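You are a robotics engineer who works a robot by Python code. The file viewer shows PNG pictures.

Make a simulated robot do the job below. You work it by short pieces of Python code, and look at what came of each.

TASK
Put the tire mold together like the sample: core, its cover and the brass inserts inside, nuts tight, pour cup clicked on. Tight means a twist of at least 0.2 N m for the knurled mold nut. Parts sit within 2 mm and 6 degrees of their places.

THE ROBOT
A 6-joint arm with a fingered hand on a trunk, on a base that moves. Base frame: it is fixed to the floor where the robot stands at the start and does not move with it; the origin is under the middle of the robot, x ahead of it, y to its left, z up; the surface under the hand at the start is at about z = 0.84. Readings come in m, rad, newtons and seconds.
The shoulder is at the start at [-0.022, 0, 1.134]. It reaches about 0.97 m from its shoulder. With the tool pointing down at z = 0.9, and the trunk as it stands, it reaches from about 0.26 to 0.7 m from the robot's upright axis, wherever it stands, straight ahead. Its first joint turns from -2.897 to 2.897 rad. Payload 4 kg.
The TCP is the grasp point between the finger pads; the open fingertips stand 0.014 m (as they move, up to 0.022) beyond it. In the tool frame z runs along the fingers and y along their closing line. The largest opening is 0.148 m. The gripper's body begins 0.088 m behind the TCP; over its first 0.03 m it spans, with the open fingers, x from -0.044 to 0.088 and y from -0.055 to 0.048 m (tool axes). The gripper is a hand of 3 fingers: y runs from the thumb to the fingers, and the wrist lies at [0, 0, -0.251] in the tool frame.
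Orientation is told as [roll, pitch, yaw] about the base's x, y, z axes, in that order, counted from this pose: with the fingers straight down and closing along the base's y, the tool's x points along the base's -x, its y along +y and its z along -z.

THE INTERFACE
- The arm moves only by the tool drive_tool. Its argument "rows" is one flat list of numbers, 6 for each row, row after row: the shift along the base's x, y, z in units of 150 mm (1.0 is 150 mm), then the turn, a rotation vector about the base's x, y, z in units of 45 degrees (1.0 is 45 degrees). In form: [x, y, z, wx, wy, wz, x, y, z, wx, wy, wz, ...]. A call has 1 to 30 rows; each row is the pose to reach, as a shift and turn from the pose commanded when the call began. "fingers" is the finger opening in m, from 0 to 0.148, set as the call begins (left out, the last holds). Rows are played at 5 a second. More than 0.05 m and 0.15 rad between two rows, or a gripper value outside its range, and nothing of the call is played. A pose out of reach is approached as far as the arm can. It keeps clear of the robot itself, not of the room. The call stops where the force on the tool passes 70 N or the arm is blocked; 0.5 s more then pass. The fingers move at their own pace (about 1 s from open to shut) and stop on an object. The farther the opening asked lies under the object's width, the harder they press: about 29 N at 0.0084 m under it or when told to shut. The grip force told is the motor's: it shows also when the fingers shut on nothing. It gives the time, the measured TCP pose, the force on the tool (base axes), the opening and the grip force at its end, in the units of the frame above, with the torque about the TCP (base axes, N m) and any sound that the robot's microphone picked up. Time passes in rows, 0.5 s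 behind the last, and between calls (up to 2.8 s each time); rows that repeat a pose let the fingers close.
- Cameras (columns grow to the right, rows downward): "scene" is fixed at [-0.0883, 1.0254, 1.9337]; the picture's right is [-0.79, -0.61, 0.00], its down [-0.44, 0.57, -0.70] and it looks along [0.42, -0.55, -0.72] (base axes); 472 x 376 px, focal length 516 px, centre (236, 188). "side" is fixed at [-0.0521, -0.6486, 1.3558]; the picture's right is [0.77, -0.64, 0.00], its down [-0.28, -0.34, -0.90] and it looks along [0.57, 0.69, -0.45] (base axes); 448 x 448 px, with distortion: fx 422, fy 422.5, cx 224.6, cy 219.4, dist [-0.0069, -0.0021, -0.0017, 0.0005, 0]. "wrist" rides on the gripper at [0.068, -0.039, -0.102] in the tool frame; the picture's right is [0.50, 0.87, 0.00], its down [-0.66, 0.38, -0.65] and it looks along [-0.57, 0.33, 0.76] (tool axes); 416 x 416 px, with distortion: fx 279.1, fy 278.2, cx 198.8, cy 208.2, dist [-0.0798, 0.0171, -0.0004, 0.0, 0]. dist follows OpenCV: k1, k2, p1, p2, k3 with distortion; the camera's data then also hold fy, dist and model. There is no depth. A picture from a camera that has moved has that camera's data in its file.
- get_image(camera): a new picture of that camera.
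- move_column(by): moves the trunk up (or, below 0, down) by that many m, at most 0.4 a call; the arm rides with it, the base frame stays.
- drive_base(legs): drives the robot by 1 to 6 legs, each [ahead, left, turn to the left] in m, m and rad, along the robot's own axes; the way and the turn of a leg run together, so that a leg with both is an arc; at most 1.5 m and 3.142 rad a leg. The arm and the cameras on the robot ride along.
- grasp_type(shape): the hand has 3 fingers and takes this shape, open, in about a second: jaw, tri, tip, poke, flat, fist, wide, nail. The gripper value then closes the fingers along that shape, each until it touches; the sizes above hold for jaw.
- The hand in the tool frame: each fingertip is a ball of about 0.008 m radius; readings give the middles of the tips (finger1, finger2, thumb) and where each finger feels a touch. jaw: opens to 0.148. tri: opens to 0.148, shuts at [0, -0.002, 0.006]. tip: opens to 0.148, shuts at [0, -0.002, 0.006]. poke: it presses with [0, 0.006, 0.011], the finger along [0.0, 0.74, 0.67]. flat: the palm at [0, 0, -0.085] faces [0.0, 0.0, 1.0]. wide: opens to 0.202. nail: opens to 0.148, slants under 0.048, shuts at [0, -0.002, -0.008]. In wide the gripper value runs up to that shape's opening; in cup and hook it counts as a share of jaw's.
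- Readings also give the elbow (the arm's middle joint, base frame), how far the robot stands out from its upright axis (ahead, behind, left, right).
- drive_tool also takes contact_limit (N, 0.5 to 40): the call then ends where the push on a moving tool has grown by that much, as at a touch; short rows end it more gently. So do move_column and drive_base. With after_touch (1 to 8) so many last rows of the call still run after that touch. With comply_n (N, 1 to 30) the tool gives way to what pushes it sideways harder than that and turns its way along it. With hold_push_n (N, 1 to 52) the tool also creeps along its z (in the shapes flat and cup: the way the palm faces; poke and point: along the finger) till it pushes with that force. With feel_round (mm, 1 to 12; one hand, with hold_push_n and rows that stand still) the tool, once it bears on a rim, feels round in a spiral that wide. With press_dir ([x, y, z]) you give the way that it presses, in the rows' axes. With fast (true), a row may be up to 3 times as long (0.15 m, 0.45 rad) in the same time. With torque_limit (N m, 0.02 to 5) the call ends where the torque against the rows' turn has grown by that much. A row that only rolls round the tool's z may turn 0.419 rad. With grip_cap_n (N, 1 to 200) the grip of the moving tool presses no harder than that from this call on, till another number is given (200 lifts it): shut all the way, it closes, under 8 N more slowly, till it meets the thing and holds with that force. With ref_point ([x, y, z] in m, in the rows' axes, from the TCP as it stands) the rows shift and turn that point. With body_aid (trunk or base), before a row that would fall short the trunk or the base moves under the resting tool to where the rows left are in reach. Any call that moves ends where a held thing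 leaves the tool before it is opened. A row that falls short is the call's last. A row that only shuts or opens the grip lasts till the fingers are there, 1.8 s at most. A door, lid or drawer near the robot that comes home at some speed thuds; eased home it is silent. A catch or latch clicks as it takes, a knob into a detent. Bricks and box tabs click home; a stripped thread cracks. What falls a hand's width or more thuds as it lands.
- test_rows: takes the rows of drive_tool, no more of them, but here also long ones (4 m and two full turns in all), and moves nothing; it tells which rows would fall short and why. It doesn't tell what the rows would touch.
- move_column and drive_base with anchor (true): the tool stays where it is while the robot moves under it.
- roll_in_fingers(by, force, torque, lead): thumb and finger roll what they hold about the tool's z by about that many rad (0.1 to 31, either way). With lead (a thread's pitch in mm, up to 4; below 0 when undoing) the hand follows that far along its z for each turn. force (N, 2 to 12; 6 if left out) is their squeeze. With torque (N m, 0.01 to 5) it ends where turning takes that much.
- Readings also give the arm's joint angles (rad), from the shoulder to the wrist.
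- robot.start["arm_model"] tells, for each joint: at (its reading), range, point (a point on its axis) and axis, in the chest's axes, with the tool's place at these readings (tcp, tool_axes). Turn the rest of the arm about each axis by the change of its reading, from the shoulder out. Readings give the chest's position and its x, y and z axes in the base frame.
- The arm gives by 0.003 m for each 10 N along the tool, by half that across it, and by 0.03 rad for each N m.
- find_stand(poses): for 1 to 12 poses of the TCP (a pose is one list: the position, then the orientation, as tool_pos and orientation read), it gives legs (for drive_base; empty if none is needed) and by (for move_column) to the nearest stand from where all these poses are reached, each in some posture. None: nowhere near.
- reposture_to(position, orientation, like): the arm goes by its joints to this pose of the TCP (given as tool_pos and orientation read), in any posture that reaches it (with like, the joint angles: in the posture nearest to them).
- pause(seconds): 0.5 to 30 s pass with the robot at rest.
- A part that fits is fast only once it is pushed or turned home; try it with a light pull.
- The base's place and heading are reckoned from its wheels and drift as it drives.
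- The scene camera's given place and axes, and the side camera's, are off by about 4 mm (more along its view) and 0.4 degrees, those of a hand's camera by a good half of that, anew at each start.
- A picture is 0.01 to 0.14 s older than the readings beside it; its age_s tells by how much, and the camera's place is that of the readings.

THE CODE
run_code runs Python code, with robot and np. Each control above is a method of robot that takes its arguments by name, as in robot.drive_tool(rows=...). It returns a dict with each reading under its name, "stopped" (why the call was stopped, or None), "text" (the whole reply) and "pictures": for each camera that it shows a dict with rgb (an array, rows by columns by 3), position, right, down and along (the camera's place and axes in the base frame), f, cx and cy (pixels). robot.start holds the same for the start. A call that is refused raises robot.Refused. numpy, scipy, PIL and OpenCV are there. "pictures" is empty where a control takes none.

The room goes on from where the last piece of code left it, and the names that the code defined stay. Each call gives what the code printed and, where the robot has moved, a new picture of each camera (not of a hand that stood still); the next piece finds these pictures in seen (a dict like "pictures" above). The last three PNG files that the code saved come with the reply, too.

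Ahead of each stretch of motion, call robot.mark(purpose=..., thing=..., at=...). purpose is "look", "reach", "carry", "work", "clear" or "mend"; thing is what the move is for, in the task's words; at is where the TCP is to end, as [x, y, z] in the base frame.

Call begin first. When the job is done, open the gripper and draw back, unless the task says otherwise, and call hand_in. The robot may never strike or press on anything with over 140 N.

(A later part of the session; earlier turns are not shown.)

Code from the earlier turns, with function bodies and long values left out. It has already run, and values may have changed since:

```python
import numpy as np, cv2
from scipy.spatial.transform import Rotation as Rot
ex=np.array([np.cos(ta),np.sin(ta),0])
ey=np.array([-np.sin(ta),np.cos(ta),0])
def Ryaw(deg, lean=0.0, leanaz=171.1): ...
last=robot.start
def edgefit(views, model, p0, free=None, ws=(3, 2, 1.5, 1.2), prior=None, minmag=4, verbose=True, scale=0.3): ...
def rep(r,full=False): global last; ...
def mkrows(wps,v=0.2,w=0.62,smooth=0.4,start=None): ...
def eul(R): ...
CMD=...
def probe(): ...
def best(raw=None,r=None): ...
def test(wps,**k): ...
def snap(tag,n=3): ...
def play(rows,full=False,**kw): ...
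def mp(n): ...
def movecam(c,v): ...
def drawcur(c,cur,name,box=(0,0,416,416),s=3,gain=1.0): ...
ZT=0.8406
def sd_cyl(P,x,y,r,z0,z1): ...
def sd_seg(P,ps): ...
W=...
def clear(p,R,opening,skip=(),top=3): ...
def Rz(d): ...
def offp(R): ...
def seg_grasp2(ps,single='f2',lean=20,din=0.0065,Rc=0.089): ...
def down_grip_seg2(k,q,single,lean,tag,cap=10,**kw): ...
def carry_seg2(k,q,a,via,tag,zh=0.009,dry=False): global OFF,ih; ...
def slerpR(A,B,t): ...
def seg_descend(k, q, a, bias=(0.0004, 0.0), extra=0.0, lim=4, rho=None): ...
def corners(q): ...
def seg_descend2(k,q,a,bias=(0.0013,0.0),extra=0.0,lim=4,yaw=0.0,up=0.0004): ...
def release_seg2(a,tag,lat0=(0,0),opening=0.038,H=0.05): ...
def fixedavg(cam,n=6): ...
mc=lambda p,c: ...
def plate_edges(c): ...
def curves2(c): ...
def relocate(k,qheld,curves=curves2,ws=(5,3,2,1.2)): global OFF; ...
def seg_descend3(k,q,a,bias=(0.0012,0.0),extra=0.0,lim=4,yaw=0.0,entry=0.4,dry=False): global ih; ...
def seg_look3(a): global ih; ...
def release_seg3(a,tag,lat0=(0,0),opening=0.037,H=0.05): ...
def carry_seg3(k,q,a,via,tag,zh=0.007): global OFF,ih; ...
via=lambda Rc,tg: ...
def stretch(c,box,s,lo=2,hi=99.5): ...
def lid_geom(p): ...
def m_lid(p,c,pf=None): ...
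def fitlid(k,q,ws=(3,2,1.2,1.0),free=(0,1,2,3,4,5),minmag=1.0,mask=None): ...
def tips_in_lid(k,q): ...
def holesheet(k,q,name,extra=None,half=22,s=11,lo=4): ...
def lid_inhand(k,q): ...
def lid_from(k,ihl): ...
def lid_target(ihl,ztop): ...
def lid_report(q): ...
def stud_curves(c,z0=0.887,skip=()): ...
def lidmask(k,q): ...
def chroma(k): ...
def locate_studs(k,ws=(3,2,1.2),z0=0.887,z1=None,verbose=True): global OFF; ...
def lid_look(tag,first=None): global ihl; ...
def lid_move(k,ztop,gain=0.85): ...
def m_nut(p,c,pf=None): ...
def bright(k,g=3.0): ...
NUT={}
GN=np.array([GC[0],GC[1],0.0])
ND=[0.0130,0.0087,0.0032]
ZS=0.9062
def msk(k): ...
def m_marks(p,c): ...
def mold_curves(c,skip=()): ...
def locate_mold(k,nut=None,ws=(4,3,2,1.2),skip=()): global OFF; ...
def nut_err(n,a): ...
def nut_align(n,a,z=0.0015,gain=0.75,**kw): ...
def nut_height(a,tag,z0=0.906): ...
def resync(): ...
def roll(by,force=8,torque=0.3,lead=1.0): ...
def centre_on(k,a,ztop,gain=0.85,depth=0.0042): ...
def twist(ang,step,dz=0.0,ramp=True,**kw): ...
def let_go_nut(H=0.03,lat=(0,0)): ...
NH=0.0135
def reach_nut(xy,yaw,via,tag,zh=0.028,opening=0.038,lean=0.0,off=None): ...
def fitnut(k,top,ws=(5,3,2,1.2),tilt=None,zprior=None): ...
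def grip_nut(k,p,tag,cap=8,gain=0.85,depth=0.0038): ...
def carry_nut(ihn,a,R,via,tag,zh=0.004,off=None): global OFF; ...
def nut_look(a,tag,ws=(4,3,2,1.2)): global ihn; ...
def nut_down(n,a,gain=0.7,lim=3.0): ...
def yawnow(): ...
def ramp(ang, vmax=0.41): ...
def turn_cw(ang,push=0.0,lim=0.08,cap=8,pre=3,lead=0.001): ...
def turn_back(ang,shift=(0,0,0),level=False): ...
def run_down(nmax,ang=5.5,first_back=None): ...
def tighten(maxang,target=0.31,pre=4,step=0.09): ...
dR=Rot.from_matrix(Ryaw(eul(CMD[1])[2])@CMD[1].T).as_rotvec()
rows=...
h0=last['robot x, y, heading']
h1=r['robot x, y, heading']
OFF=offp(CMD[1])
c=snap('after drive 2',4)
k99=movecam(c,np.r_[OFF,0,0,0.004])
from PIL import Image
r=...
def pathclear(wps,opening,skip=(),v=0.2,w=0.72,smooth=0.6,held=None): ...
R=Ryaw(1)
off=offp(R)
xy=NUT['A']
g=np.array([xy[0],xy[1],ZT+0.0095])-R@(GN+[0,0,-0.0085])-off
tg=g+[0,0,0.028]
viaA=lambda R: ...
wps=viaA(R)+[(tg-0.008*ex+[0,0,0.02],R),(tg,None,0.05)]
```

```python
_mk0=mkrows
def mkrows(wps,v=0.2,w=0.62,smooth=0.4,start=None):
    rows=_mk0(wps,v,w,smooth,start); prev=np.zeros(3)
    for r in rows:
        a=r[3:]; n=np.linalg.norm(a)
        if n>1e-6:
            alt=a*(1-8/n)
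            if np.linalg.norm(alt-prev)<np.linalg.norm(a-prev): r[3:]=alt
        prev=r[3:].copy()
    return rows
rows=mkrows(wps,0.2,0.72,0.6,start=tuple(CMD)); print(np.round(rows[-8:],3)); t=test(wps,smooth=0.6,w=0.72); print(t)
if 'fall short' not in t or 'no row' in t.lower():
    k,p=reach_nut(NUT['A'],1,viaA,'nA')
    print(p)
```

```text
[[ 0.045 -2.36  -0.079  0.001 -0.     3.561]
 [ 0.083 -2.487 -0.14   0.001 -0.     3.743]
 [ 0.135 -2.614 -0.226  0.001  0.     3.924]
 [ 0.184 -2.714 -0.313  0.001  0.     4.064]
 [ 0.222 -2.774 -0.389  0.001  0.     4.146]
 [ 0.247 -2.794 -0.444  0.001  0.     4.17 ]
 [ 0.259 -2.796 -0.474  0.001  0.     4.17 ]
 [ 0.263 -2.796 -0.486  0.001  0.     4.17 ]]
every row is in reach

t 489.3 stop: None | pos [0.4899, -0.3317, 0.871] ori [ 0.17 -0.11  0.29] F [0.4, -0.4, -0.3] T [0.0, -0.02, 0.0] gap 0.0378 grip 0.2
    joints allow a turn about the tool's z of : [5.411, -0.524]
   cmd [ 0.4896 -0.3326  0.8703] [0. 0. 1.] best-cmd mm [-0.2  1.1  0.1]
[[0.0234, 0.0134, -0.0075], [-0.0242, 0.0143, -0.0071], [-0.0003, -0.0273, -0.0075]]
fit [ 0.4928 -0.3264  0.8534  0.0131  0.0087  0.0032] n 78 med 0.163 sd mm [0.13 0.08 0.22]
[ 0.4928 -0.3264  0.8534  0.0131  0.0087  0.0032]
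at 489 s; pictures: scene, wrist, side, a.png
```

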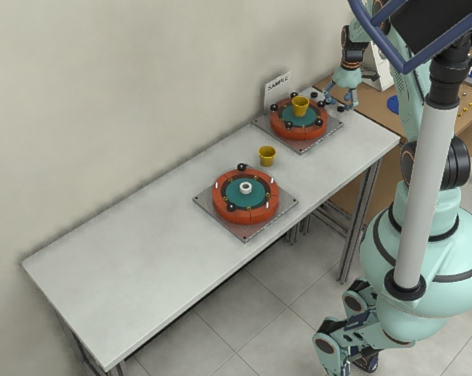

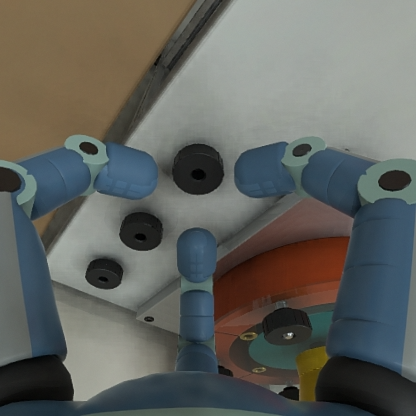

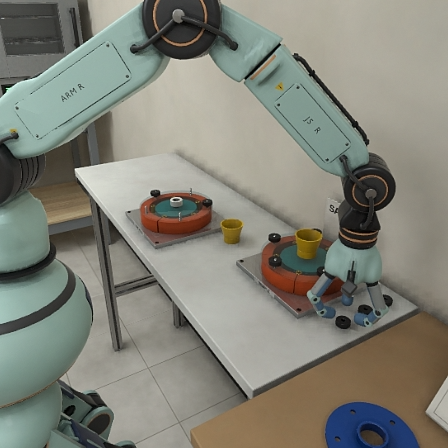

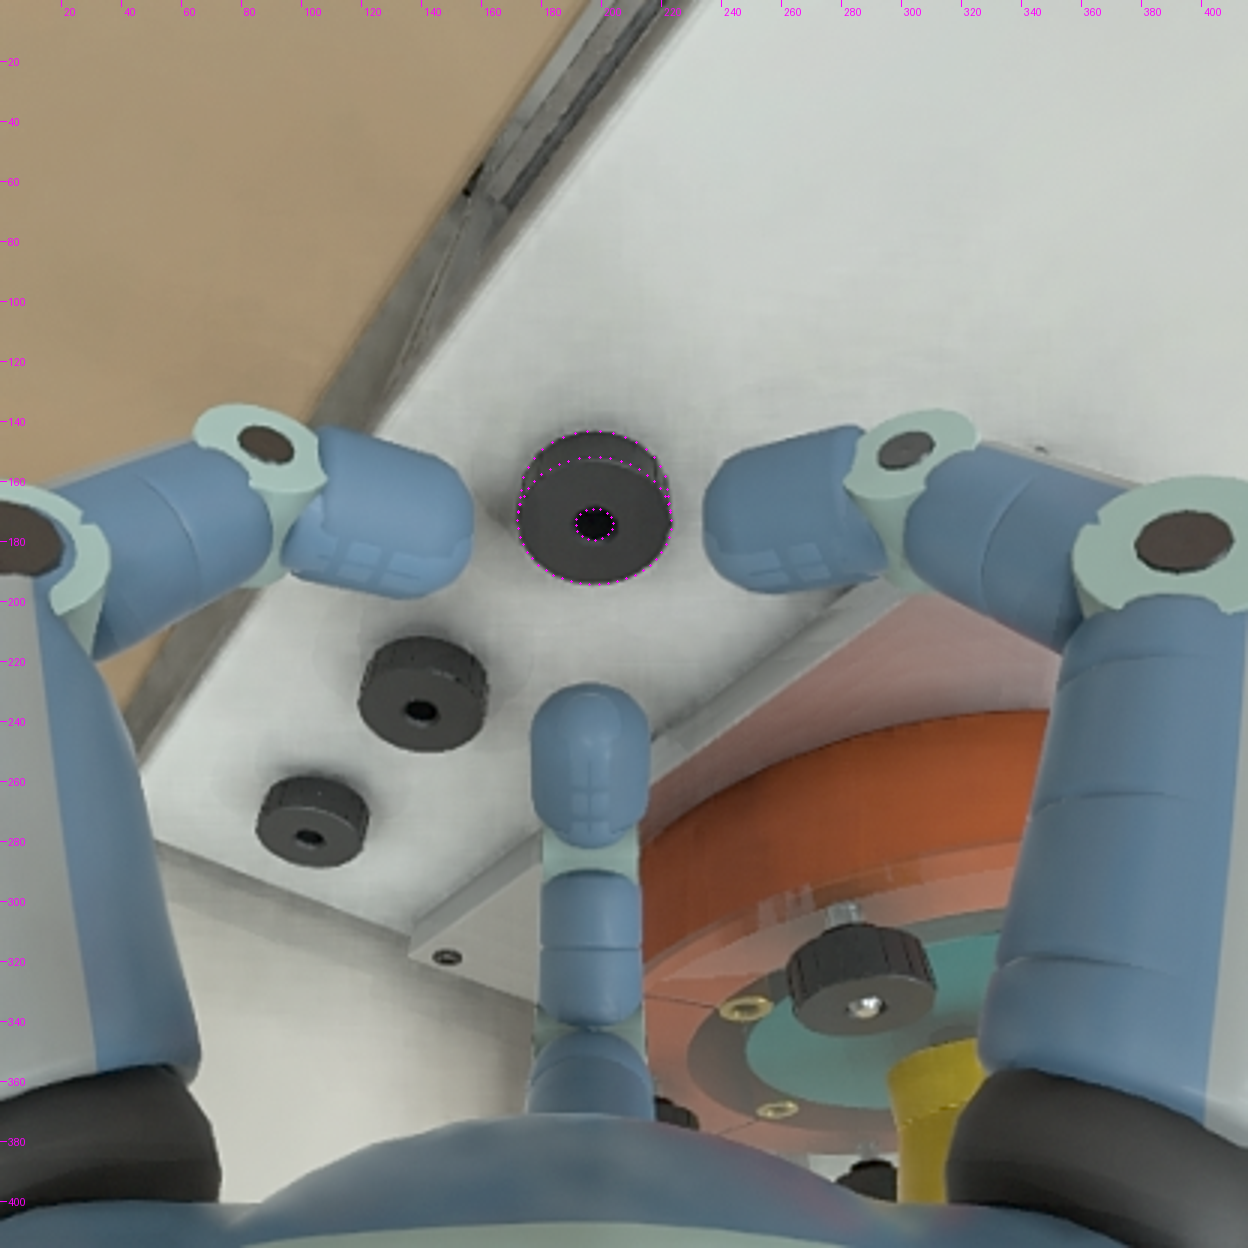

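```python
kA,pA=k,p
for n in 'BC':
    q=np.r_[NUT[n][0],NUT[n][1],p[2],ND]
    q,_=edgefit([kA],m_nut,q,free=[0,1],ws=(8,5,3,2,1.2),minmag=2,verbose=False); print(n,q[:3],NUT[n]); NUT[n+'2']=q[:2].copy()
k2,q,ihn=grip_nut(kA,pA,'nAg')
```

```text
B [ 0.5512 -0.3341  0.8534] [ 0.551  -0.334   0.8541  0.0131  0.0087  0.0032]
C [ 0.6083 -0.3406  0.8534] [ 0.608  -0.3405  0.8541  0.0131  0.0087  0.0032]
shift [  0.7   1.5 -28.5]
t 491.0 stop: None | pos [0.4912, -0.3295, 0.8422] ori [ 0.23 -0.11  0.29] F [0.6, -0.4, 0.2] T [0.03, -0.01, 0.04] gap 0.0378 grip 0.1
    joints allow a turn about the tool's z of : [5.411, -0.524]
   cmd [ 0.4903 -0.331   0.8418] [0. 0. 1.] best-cmd mm [ 0.7  1.  -0.2]
t 492.5 stop: None | pos [0.4912, -0.3294, 0.8421] ori [ 0.23 -0.23  0.29] F [0.2, 0.2, 0.7] T [0.01, 0.0, 0.0] gap 0.0233 grip 8.0
    mean force : [0.08, 0.15, 0.14]
    touch : [[0.011, 0.0047, -0.0094], [-0.0117, 0.006, -0.009], [0.0007, -0.0125, -0.0098]]
    joints allow a turn about the tool's z of : [5.411, -0.524]
   cmd [ 0.4903 -0.331   0.8418] [0. 0. 1.] best-cmd mm [ 0.8  0.9 -0.3]
[[0.0154, 0.0083, -0.0084], [-0.0176, 0.0091, -0.0083], [-0.0001, -0.0185, -0.0095]]
   nut top [ 0.4931 -0.3276  0.8561] in tool [ -1.74  -0.33 -14.99] tips centre [-2.8 -0.2 -8.7] | free tilt [-0.7  1.2] [-0.3 -0.2  0.4]
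at 493 s; pictures: scene, wrist, side, a.png
```

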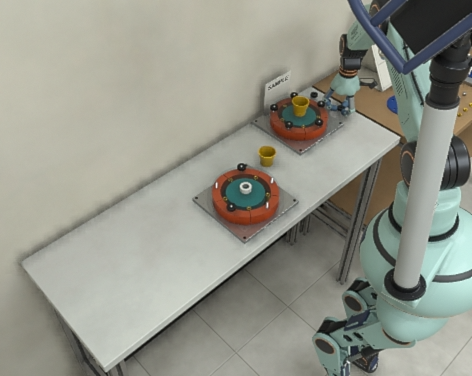

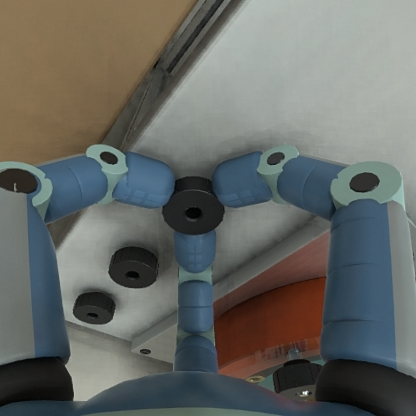

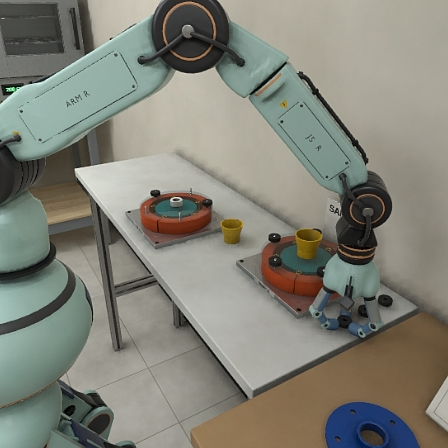

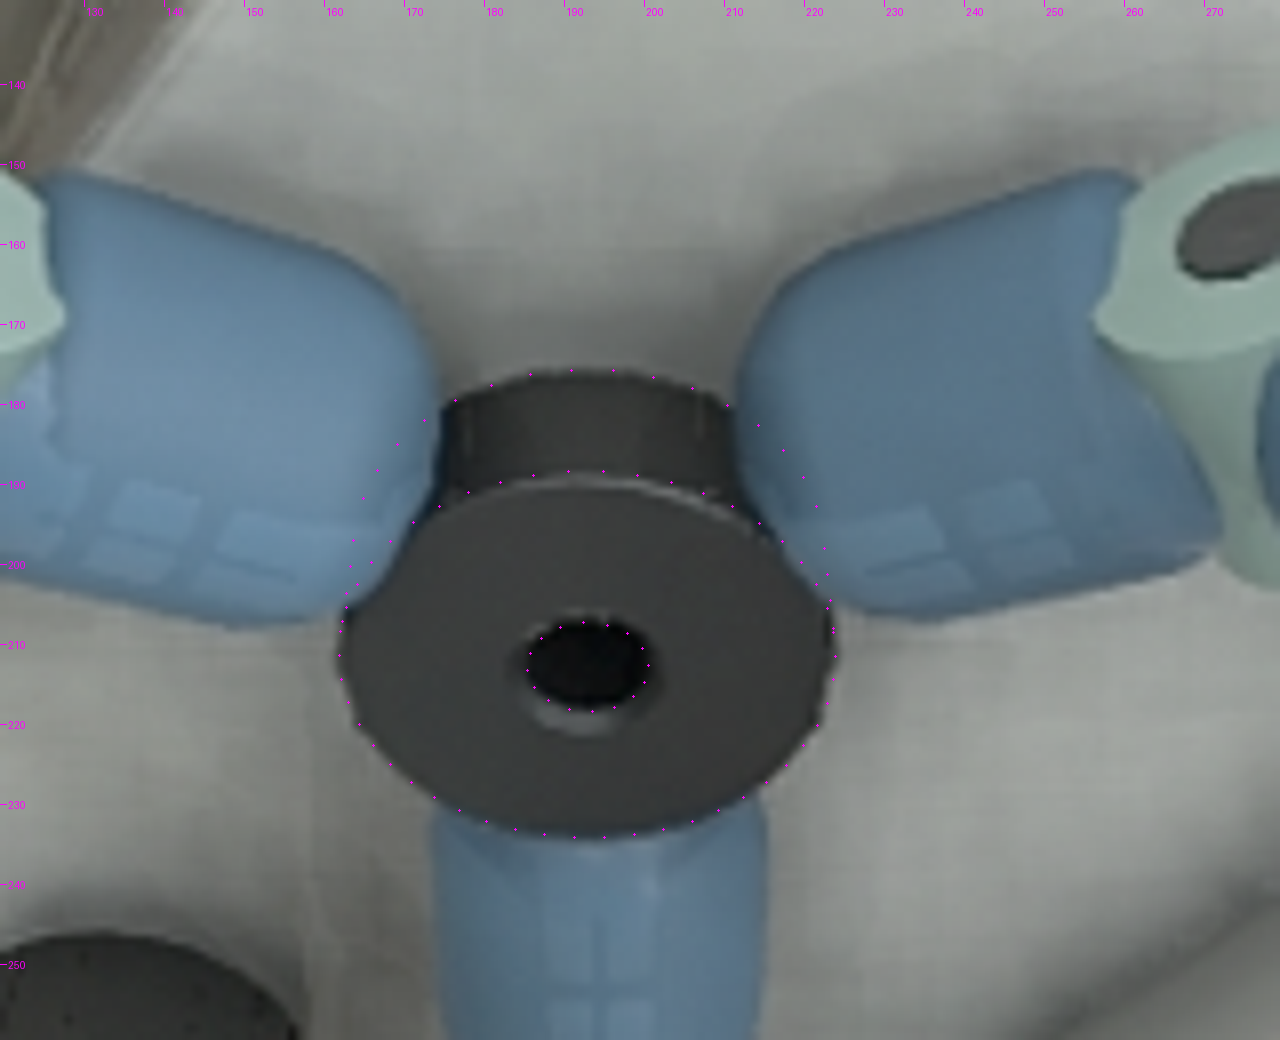

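```python
W.pop('nutA',None)
a=243; R=Ryaw(77)
viaC=lambda R,tg:[(np.array([0.47,-0.315,0.895]),Ryaw(1)),(np.array([0.44,-0.22,0.93]),Ryaw(12)),(np.array([0.44,-0.02,0.938]),Ryaw(48)),(tg+[-0.003,-0.03,0.022],Ryaw(74))]
s=mp('st%d'%a); off=offp(R); tp=np.array([s[0],s[1],ZS+0.004+NH])-R@ihn; tg=tp-off
wps=[(CMD[0]+[0,0,0.012],None,0.05)]+viaC(R,tg)+[(tg+[0,0,0.014],R),(tg,None,0.03)]
pathclear(wps,0.0233,held=ihn+[0,0,0.007]); print(test(wps,smooth=0.6,w=0.72))
```

```text
[ 0.492 -0.327  0.844] 1 [(-11.0, 'table', 'f1'), (14.3, 'nutB', 'f2')] (44.2, 'nutB')
[ 0.491 -0.325  0.851] 1 [(-3.8, 'table', 'f1'), (17.7, 'nutB', 'f2')] (46.2, 'nutB')
[ 0.484 -0.319  0.867] 1 [(12.8, 'table', 'f1'), (18.5, 'sample', 'f2')] (57.4, 'nutB')
[ 0.474 -0.302  0.887] 3 [(14.0, 'sample', 'f2'), (32.6, 'table', 'f1')] (60.5, 'sample')
[ 0.462 -0.275  0.906] 5 [(9.0, 'sample', 'f2'), (51.8, 'table', 'f1')] (49.2, 'sample')
[ 0.451 -0.242  0.919] 9 [(9.0, 'sample', 'f2'), (54.7, 'sampcup', 'f2')] (42.0, 'sample')
[ 0.445 -0.206  0.927] 14 [(12.6, 'sample', 'f2'), (58.1, 'sampcup', 'f2')] (40.9, 'sample')
[ 0.442 -0.168  0.932] 21 [(19.3, 'sample', 'f2'), (72.1, 'sampcup', 'f2')] (43.8, 'sample')
[ 0.442 -0.13   0.933] 27 [(23.7, 'sample', 'th'), (73.4, 'sampcup', 'th')] (50.2, 'sample')
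[ 0.442 -0.092  0.935] 34 [(32.7, 'sample', 'th'), (79.1, 'sampcup', 'th')] (64.4, 'sample')
[ 0.442 -0.053  0.936] 41 [(49.1, 'sample', 'th'), (81.7, 'table', 'f1')] (85.8, 'sample')
[ 0.444 -0.015  0.937] 49 [(71.2, 'sample', 'th'), (80.2, 'cup', 'f2')] (105.1, 'cup')
[0.446 0.023 0.936] 56 [(65.8, 'cup', 'th'), (75.5, 'lid', 'f2')] (92.2, 'cup')
[0.45  0.061 0.934] 64 [(46.3, 'st243', 'f2'), (48.1, 'lid', 'f2')] (79.0, 'lid')
[0.454 0.097 0.93 ] 71 [(18.9, 'st243', 'f2'), (26.5, 'lid', 'f2')] (49.1, 'st243')
[0.457 0.123 0.925] 75 [(5.3, 'st243', 'f2'), (19.7, 'lid', 'f2')] (28.8, 'st243')
[0.458 0.136 0.918] 77 [(7.6, 'st243', 'f2'), (13.3, 'lid', 'f2')] (19.8, 'st243')
[0.458 0.139 0.913] 77 [(7.7, 'st243', 'th'), (8.3, 'lid', 'f2')] (14.8, 'st243')
[0.458 0.139 0.91 ] 77 [(5.5, 'lid', 'f2'), (7.6, 'st243', 'th')] (12.0, 'st243')
[0.458 0.139 0.909] 77 [(4.4, 'lid', 'f2'), (7.6, 'st243', 'th')] (10.9, 'st243')
20
every row is in reach
at 493 s; pictures: scene, wrist, side
```

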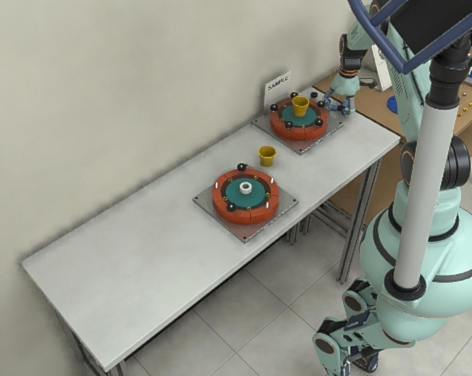

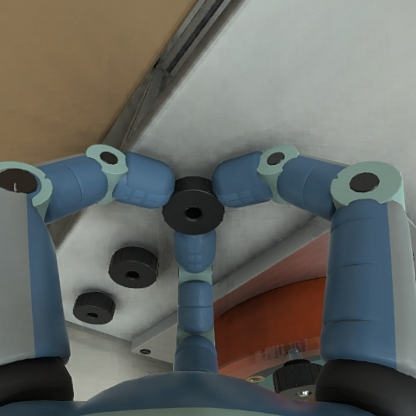

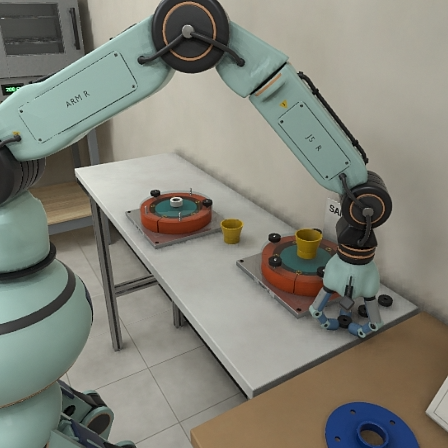

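```python
viaC=lambda R,tg:[(np.array([0.472,-0.318,0.90]),Ryaw(1)),(np.array([0.438,-0.22,0.938]),Ryaw(12)),(np.array([0.44,-0.02,0.94]),Ryaw(48)),(tg+[-0.003,-0.03,0.022],Ryaw(74))]
carry_nut(ihn,a,R,viaC,'')
k,n=nut_look(a,'nA1',ws=(6,4,2,1.2))
```

```text
20 every row is in reach

t 497.1 stop: None | pos [0.4548, 0.1353, 0.9079] ori [ 0.06  0.06 76.43] F [-0.9, 0.4, 0.5] T [0.0, 0.01, -0.01] gap 0.0228 grip 7.6
    touch : [[0.0111, 0.0032, -0.0086], [-0.0113, 0.0046, -0.0089], [-0.0003, -0.0141, -0.0093]]
    joints allow a turn about the tool's z of : [5.585, -0.175]
   cmd [0.4562 0.1345 0.9094] [ 0.  0. 77.] best-cmd mm [-0.9  0.  -1.4]
[[0.0163, 0.0062, -0.0086], [-0.0171, 0.0082, -0.0091], [0.0002, -0.02, -0.009]]
locate [ 1.33 -2.3   0.13 -0.48  0.34 -0.26] n 374
   tool in map [0.4594 0.1354 0.9079] [ 0.09  0.09 76.67] OFF [ 3.1  0.8 -1.5]
   nut top [0.4609 0.1366 0.9231] in tool [ -1.45  -1.19 -15.27] tips centre [-1.7 -3.2 -8.9] | free tilt [-3.2 -0.6] [ 0.1 -0.2  0.5]
   nut-stud [ 1.51 -2.73  3.45]
at 497 s; pictures: scene, wrist, side, a.png
```

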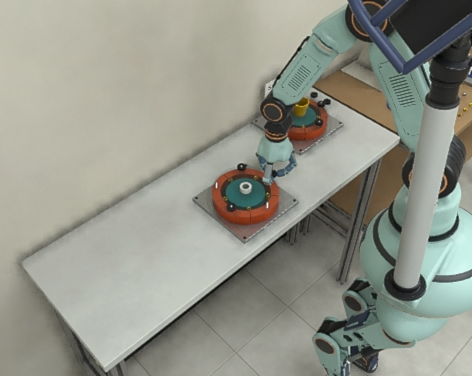

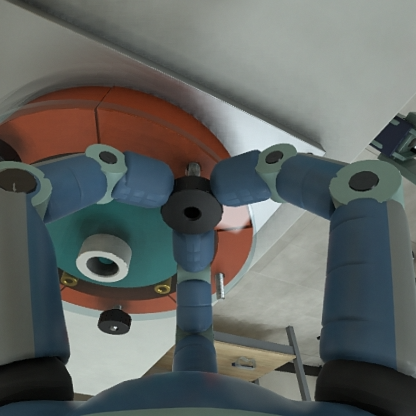

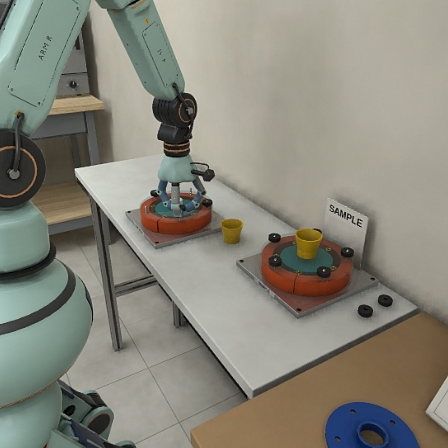

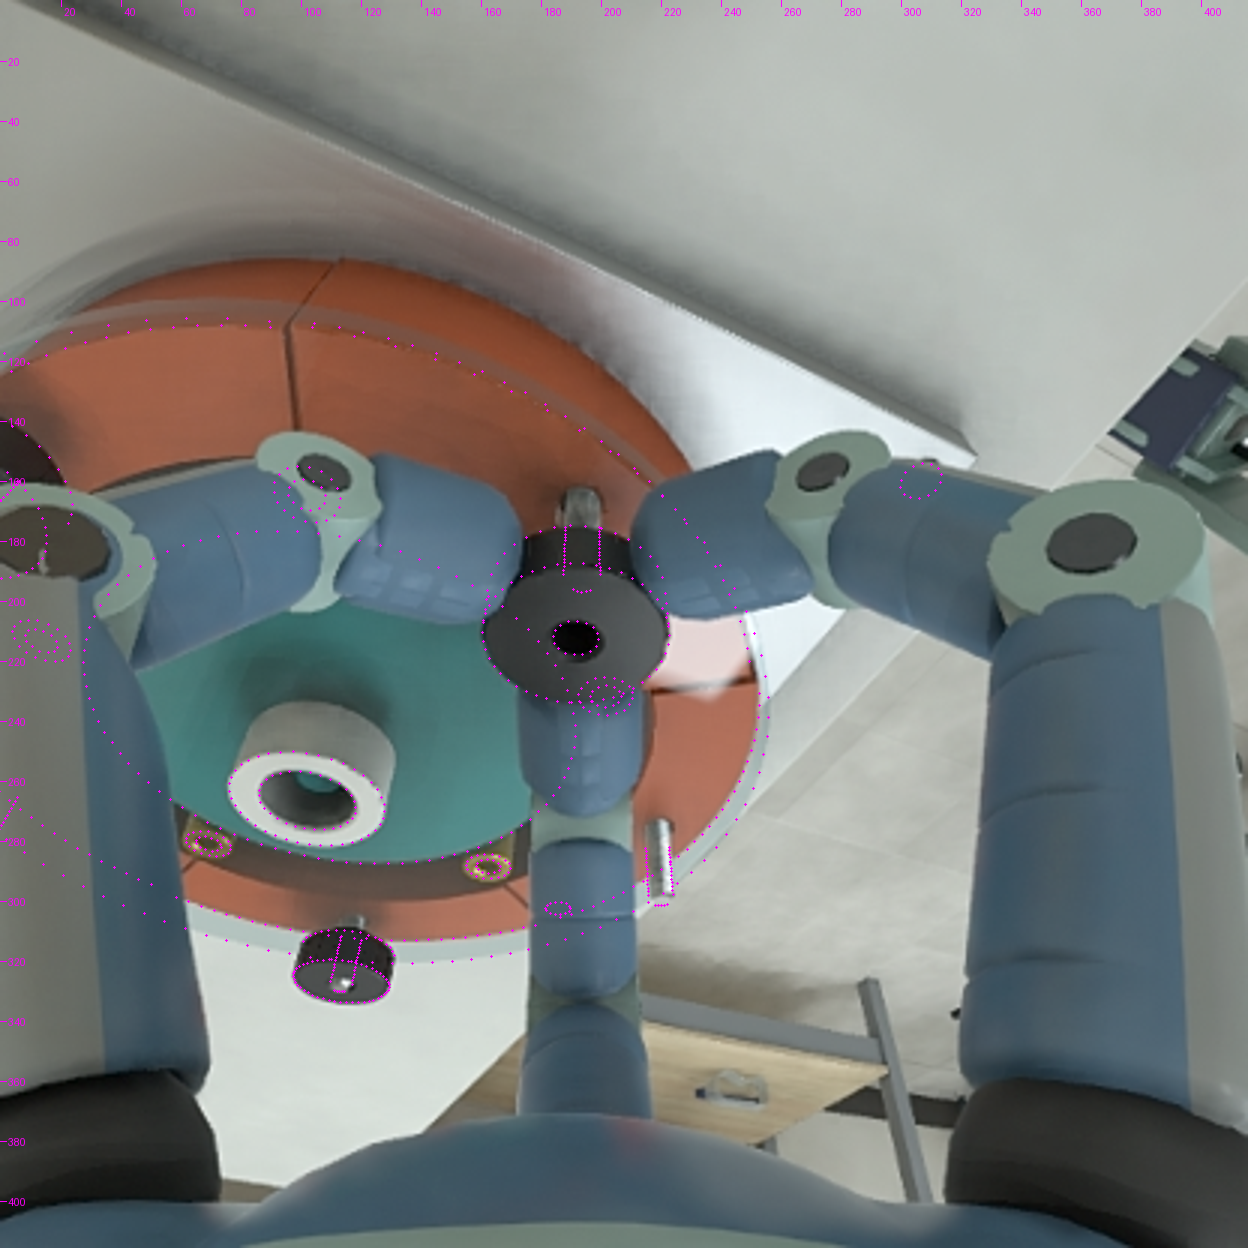

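```python
nut_align(n,a)
k,n=nut_look(a,'nA2')
```

```text
t 498.2 stop: None | pos [0.4552, 0.1361, 0.907] ori [ 0.06  0.06 76.43] F [0.1, 0.1, -0.3] T [0.0, 0.01, 0.01] gap 0.0228 grip 8.0
    touch : [[0.0119, 0.0041, -0.0095], [-0.0118, 0.005, -0.0092], [-0.0004, -0.014, -0.0092]]
    joints allow a turn about the tool's z of : [5.585, -0.175]
   cmd [0.4551 0.1366 0.9075] [ 0.  0. 77.] best-cmd mm [ 0.8 -0.8 -0.5]
locate [ 1.47 -0.42  0.59 -0.7   0.21  0.17] n 367
   tool in map [0.4597 0.137  0.9065] [ 0.13  0.05 76.7 ] OFF [ 4.6  0.4 -0.9]
   nut top [0.4612 0.1383 0.9216] in tool [ -1.59  -1.11 -15.12] tips centre [-1.7 -3.2 -8.9] | free tilt [-2.8 -0.6] [ 0.1 -0.3  0.6]
   nut-stud [ 1.81 -0.97  1.94]
at 498 s; pictures: scene, wrist, side, a.png
```

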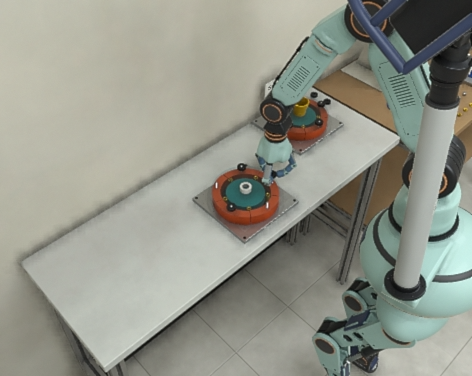

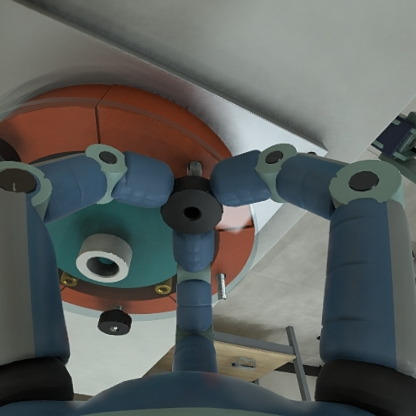

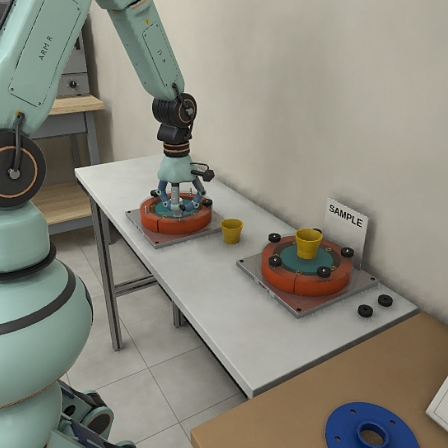

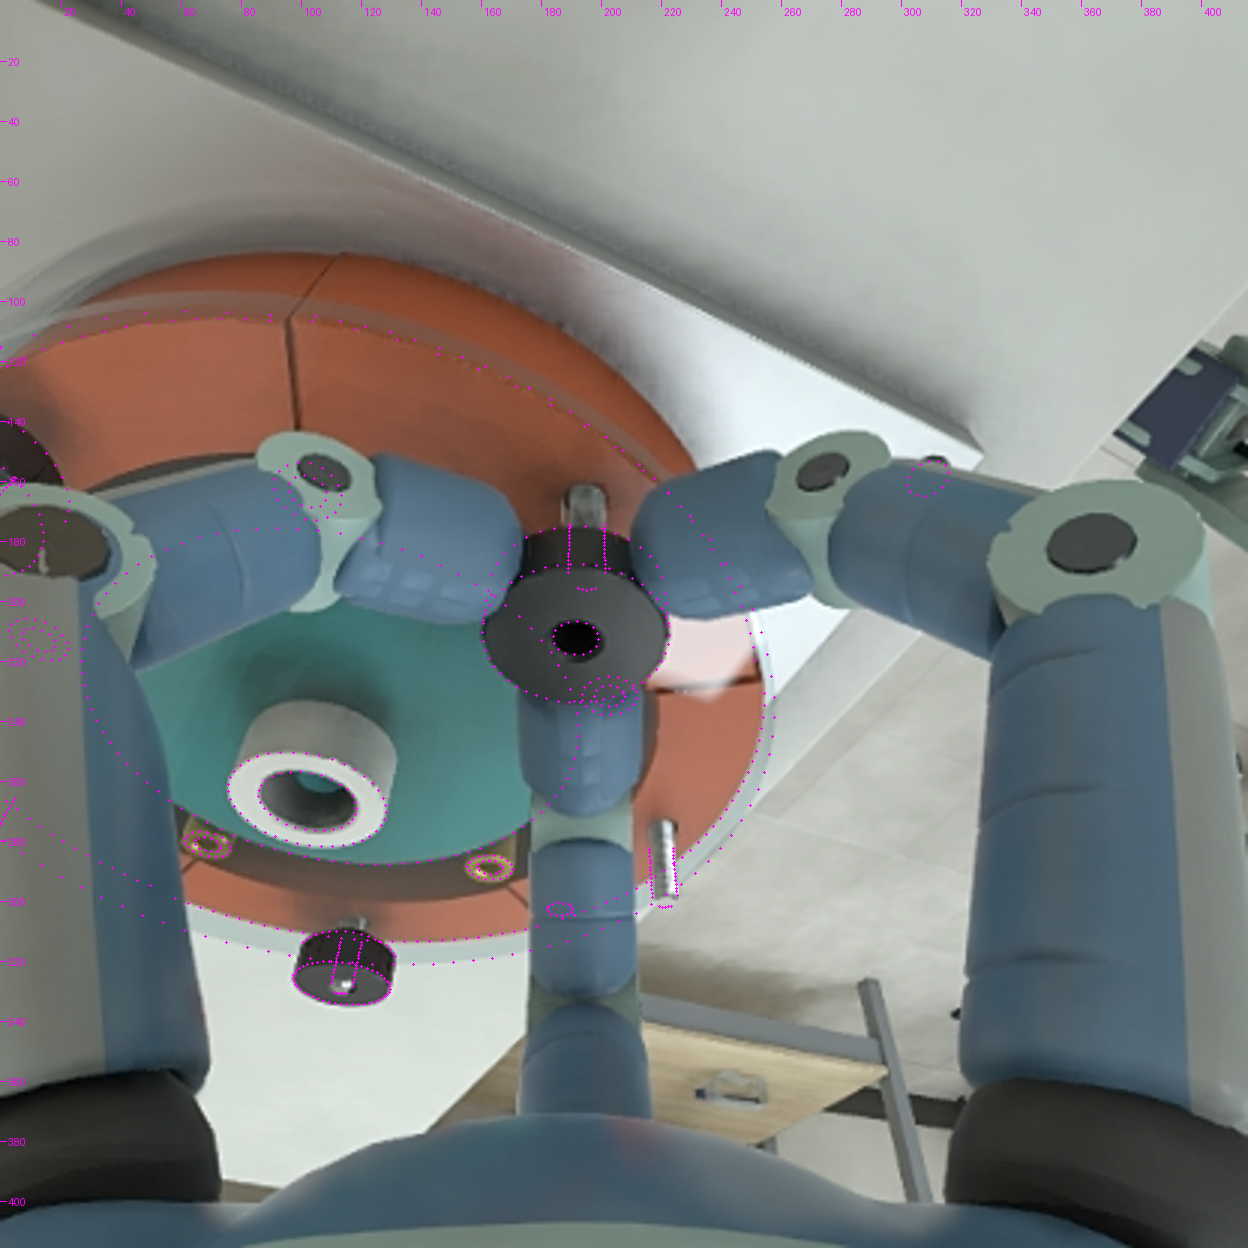

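```python
nut_align(n,a,z=0.0014,gain=0.85)
k,n=nut_look(a,'nA3')
```

```text
t 499.1 stop: None | pos [0.4529, 0.1359, 0.9059] ori [ 0.06  0.06 76.43] F [0.0, -0.4, 0.5] T [-0.01, 0.0, 0.04] gap 0.0229 grip 8.1
    touch : [[0.0113, 0.0038, -0.0082], [-0.0121, 0.0047, -0.0087], [-0.0005, -0.0138, -0.0094]]
    joints allow a turn about the tool's z of : [5.585, -0.175]
   cmd [0.4536 0.1374 0.9069] [ 0.  0. 77.] best-cmd mm [-0.  -1.2 -1.1]
locate [-0.62 -0.08 -0.56 -0.86  0.49 -0.12] n 353
   tool in map [0.4575 0.1378 0.9054] [ 0.16  0.06 76.69] OFF [ 4.   0.3 -1.5]
   nut top [0.4591 0.1391 0.9205] in tool [ -1.6   -1.12 -15.1 ] tips centre [-2.6 -2.6 -9. ] | free tilt [-3.3 -0.5] [ 0.2 -0.4  0.7]
   nut-stud [-0.32 -0.22  0.82]
at 499 s; pictures: scene, wrist, side, a.png
```

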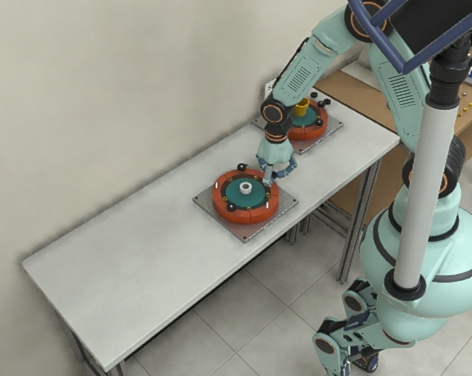

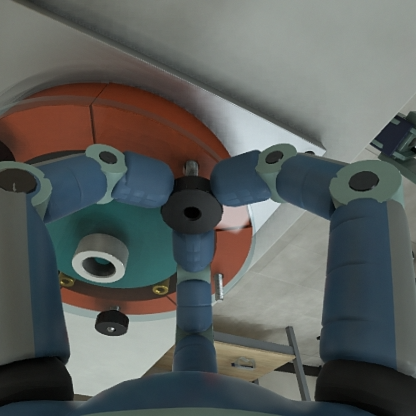

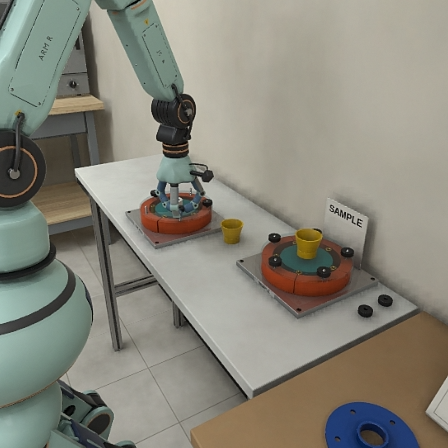

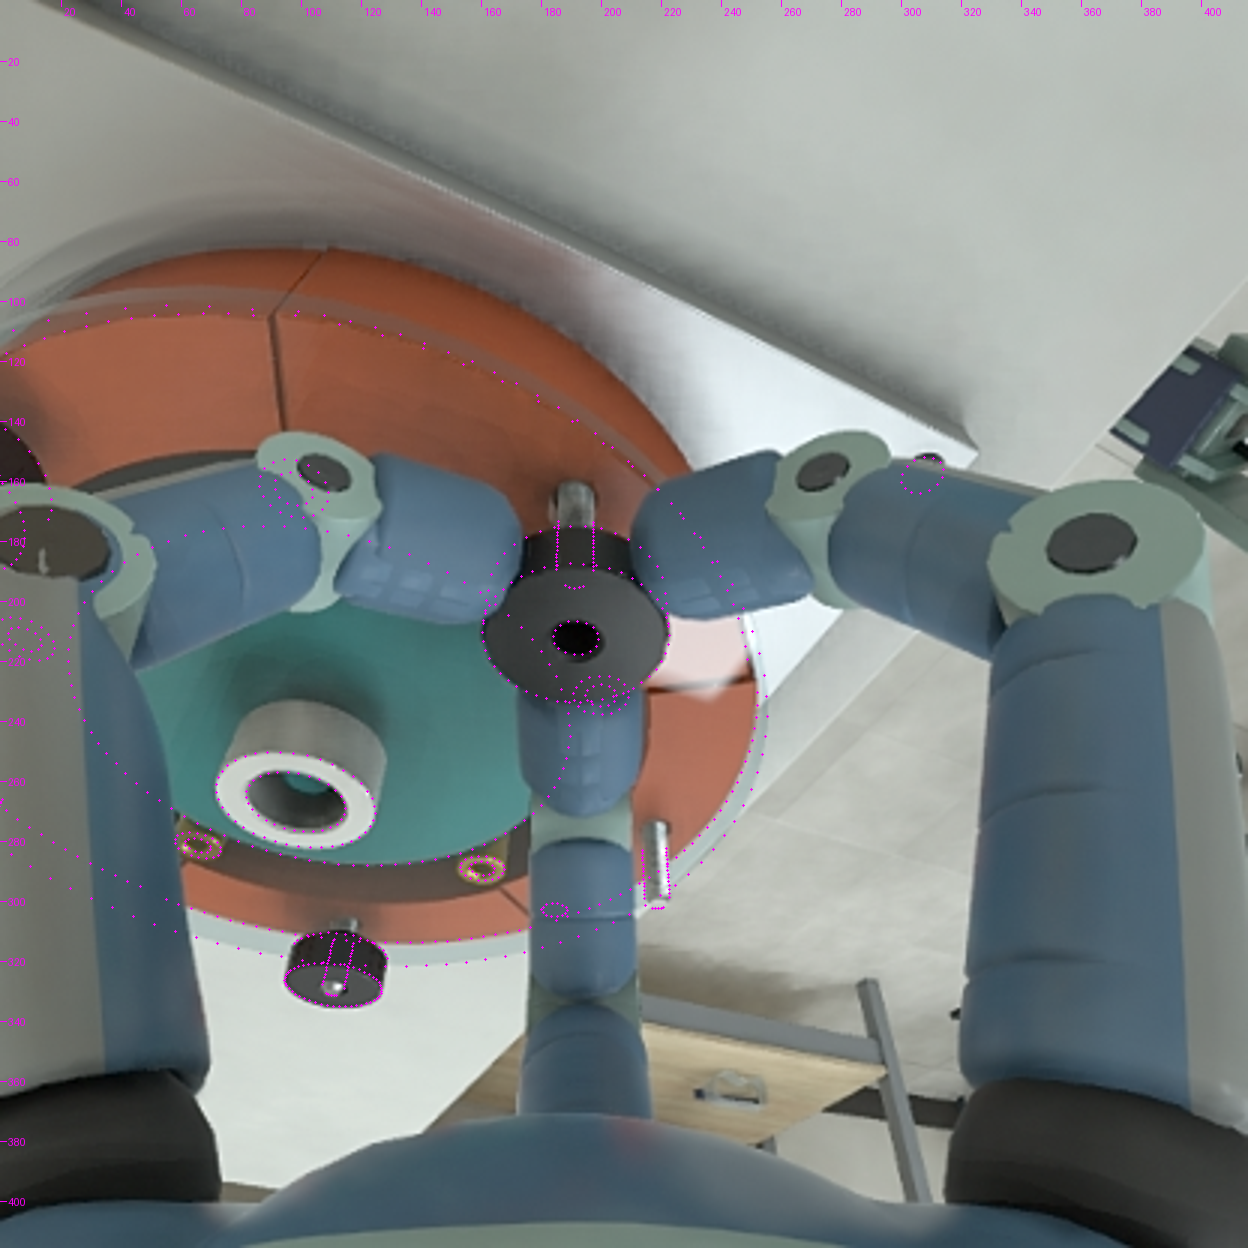

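```python
nut_down(n,a,gain=0.5)
k,n=nut_look(a,'nA4')
```

```text
t 500.3 stop: stopped in row 3: the force on the tool changed by as much as was asked; the commanded pose now lies on the row's line, as far along as the tool got | pos [0.4531, 0.1357, 0.9044] ori [ 0.06  0.06 76.43] F [0.7, -1.4, 1.0] T [0.0, 0.04, -0.01] gap 0.0233 grip 8.0
    touch : [[0.0111, 0.0027, -0.0088], [-0.0126, 0.005, -0.0089], [0.0001, -0.0146, -0.0091]]
    joints allow a turn about the tool's z of : [5.585, -0.349]
    stopped in row 3 : the force on the tool changed by as much as was asked; the commanded pose now lies on the row's line, as far along as the tool got
   cmd [0.4537 0.1375 0.9051] [ 0.  0. 77.] best-cmd mm [-0.5 -1.2 -0.8]
[[0.0155, 0.0071, -0.0088], [-0.0166, 0.0067, -0.0088], [0.0002, -0.02, -0.009]]
locate [-0.48  0.3   0.61 -0.43  0.56 -0.14] n 350
   tool in map [0.4572 0.1382 0.9042] [ 0.13  0.08 76.71] OFF [ 3.5  0.6 -0.9]
   nut top [0.459  0.1393 0.9197] in tool [ -1.54  -1.41 -15.48] tips centre [-1.9 -3.6 -8.9] | free tilt [-3.2 -0.7] [ 0.2 -0.4  0.7]
   nut-stud [-0.39  0.06  0.01]
at 500 s; pictures: scene, wrist, side, a.png
```

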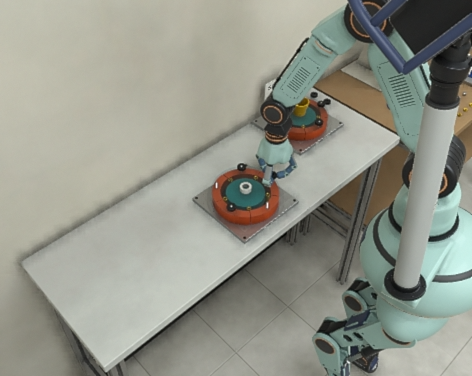

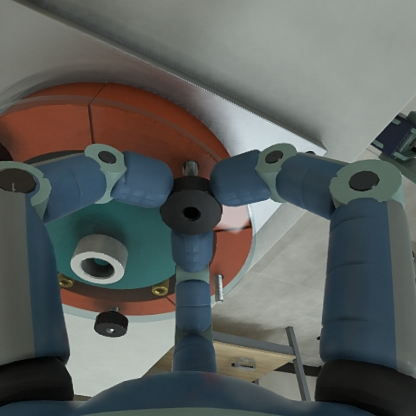

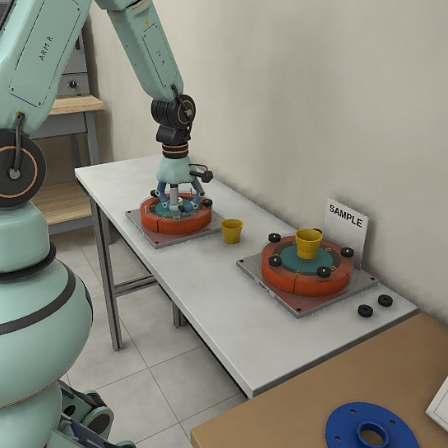

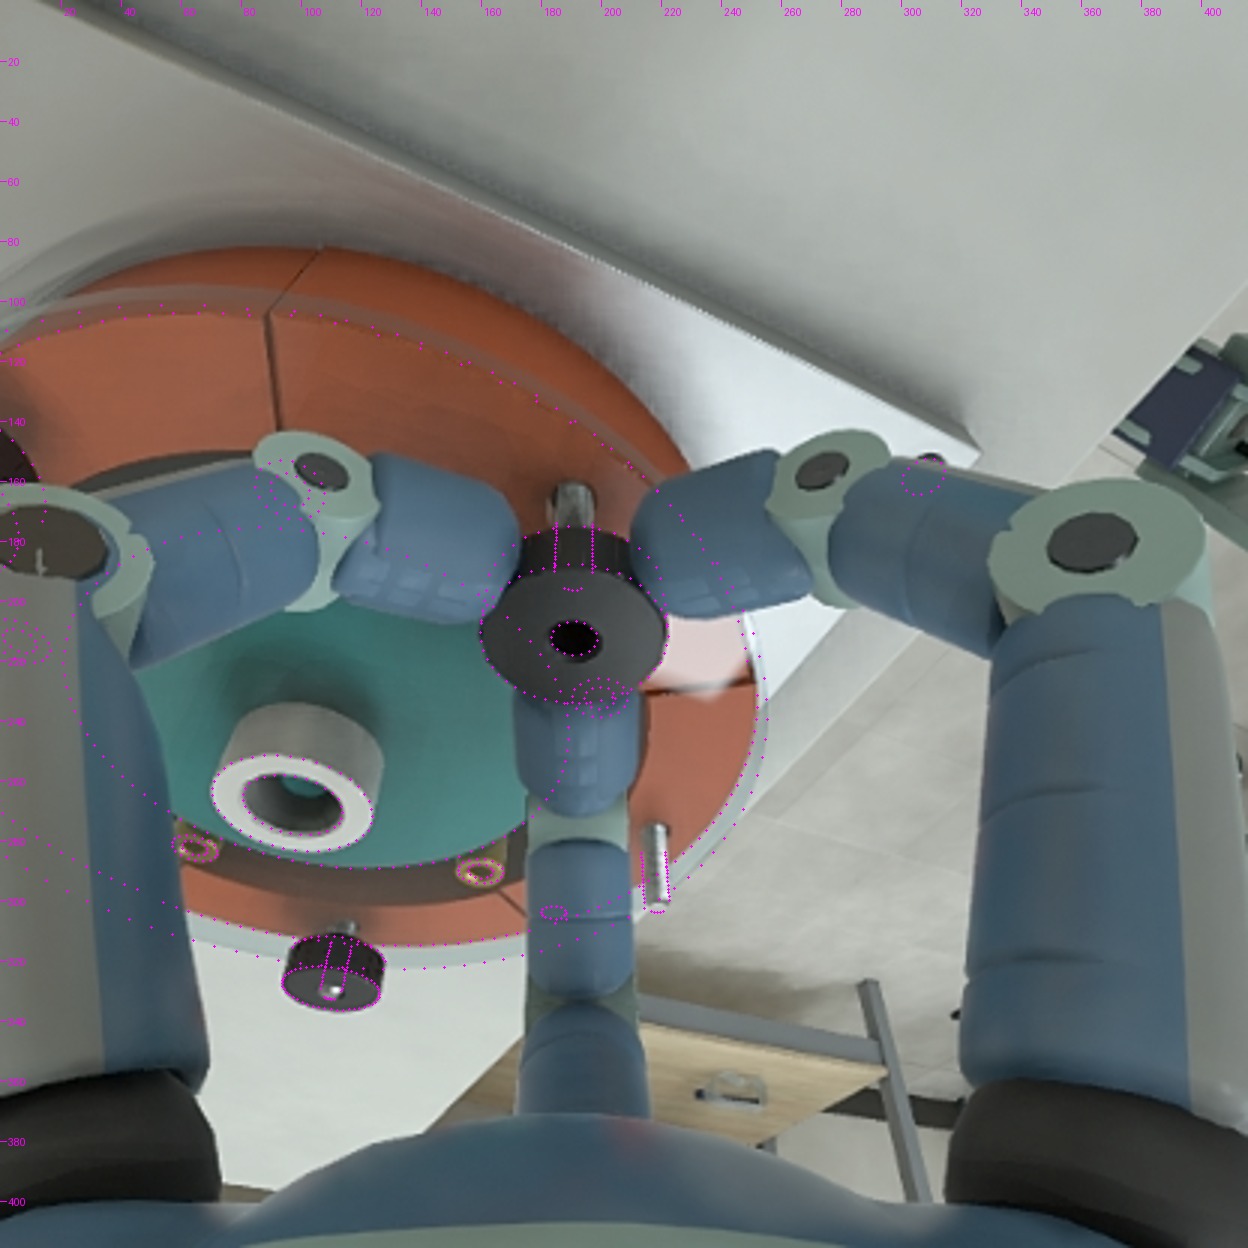

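```python
zs=np.array([0.0003,0.0015,0.003,0.005,0.0075,0.0095,0.011,0.012,0.013])
rows=np.array([np.r_[0.0005,-0.0009,-z,0,0,0]/0.15 for z in zs]); play(rows,contact_limit=3.5); print(last['fingertips'])
k,n=nut_look(a,'nA5')
```

```text
t 501.8 stop: stopped in row 5: the force on the tool changed by as much as was asked; the commanded pose now lies on the row's line, as far along as the tool got | pos [0.4534, 0.1362, 0.9036] ori [ 0.06  0.06 76.43] F [0.8, -1.4, 1.7] T [-0.01, 0.0, -0.02] gap 0.0234 grip 8.1
    touch : [[0.0105, 0.003, -0.0092], [-0.0104, 0.0046, -0.0091], [0.0008, -0.0145, -0.0102]]
    joints allow a turn about the tool's z of : [5.585, -0.349]
    stopped in row 5 : the force on the tool changed by as much as was asked; the commanded pose now lies on the row's line, as far along as the tool got
   cmd [0.4542 0.1366 0.9033] [ 0.  0. 77.] best-cmd mm [-0.3 -0.3  0.1]
[[0.0155, 0.0071, -0.0088], [-0.0166, 0.0067, -0.0088], [-0.0001, -0.0198, -0.0096]]
locate [-0.18  0.36  0.85 -0.54  0.46  0.13] n 354
   tool in map [0.4575 0.1376 0.9032] [ 0.09  0.08 76.69] OFF [ 3.3  1.  -0. ]
   nut top [0.4593 0.1386 0.9191] in tool [ -1.39  -1.48 -15.85] tips centre [-2.1 -3.5 -9.1] | free tilt [-3.3 -0.9] [ 0.1 -0.3  0.6]
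   nut-stud [-0.05 -0.64 -0.63]
at 502 s; pictures: scene, wrist, side, a.png
```

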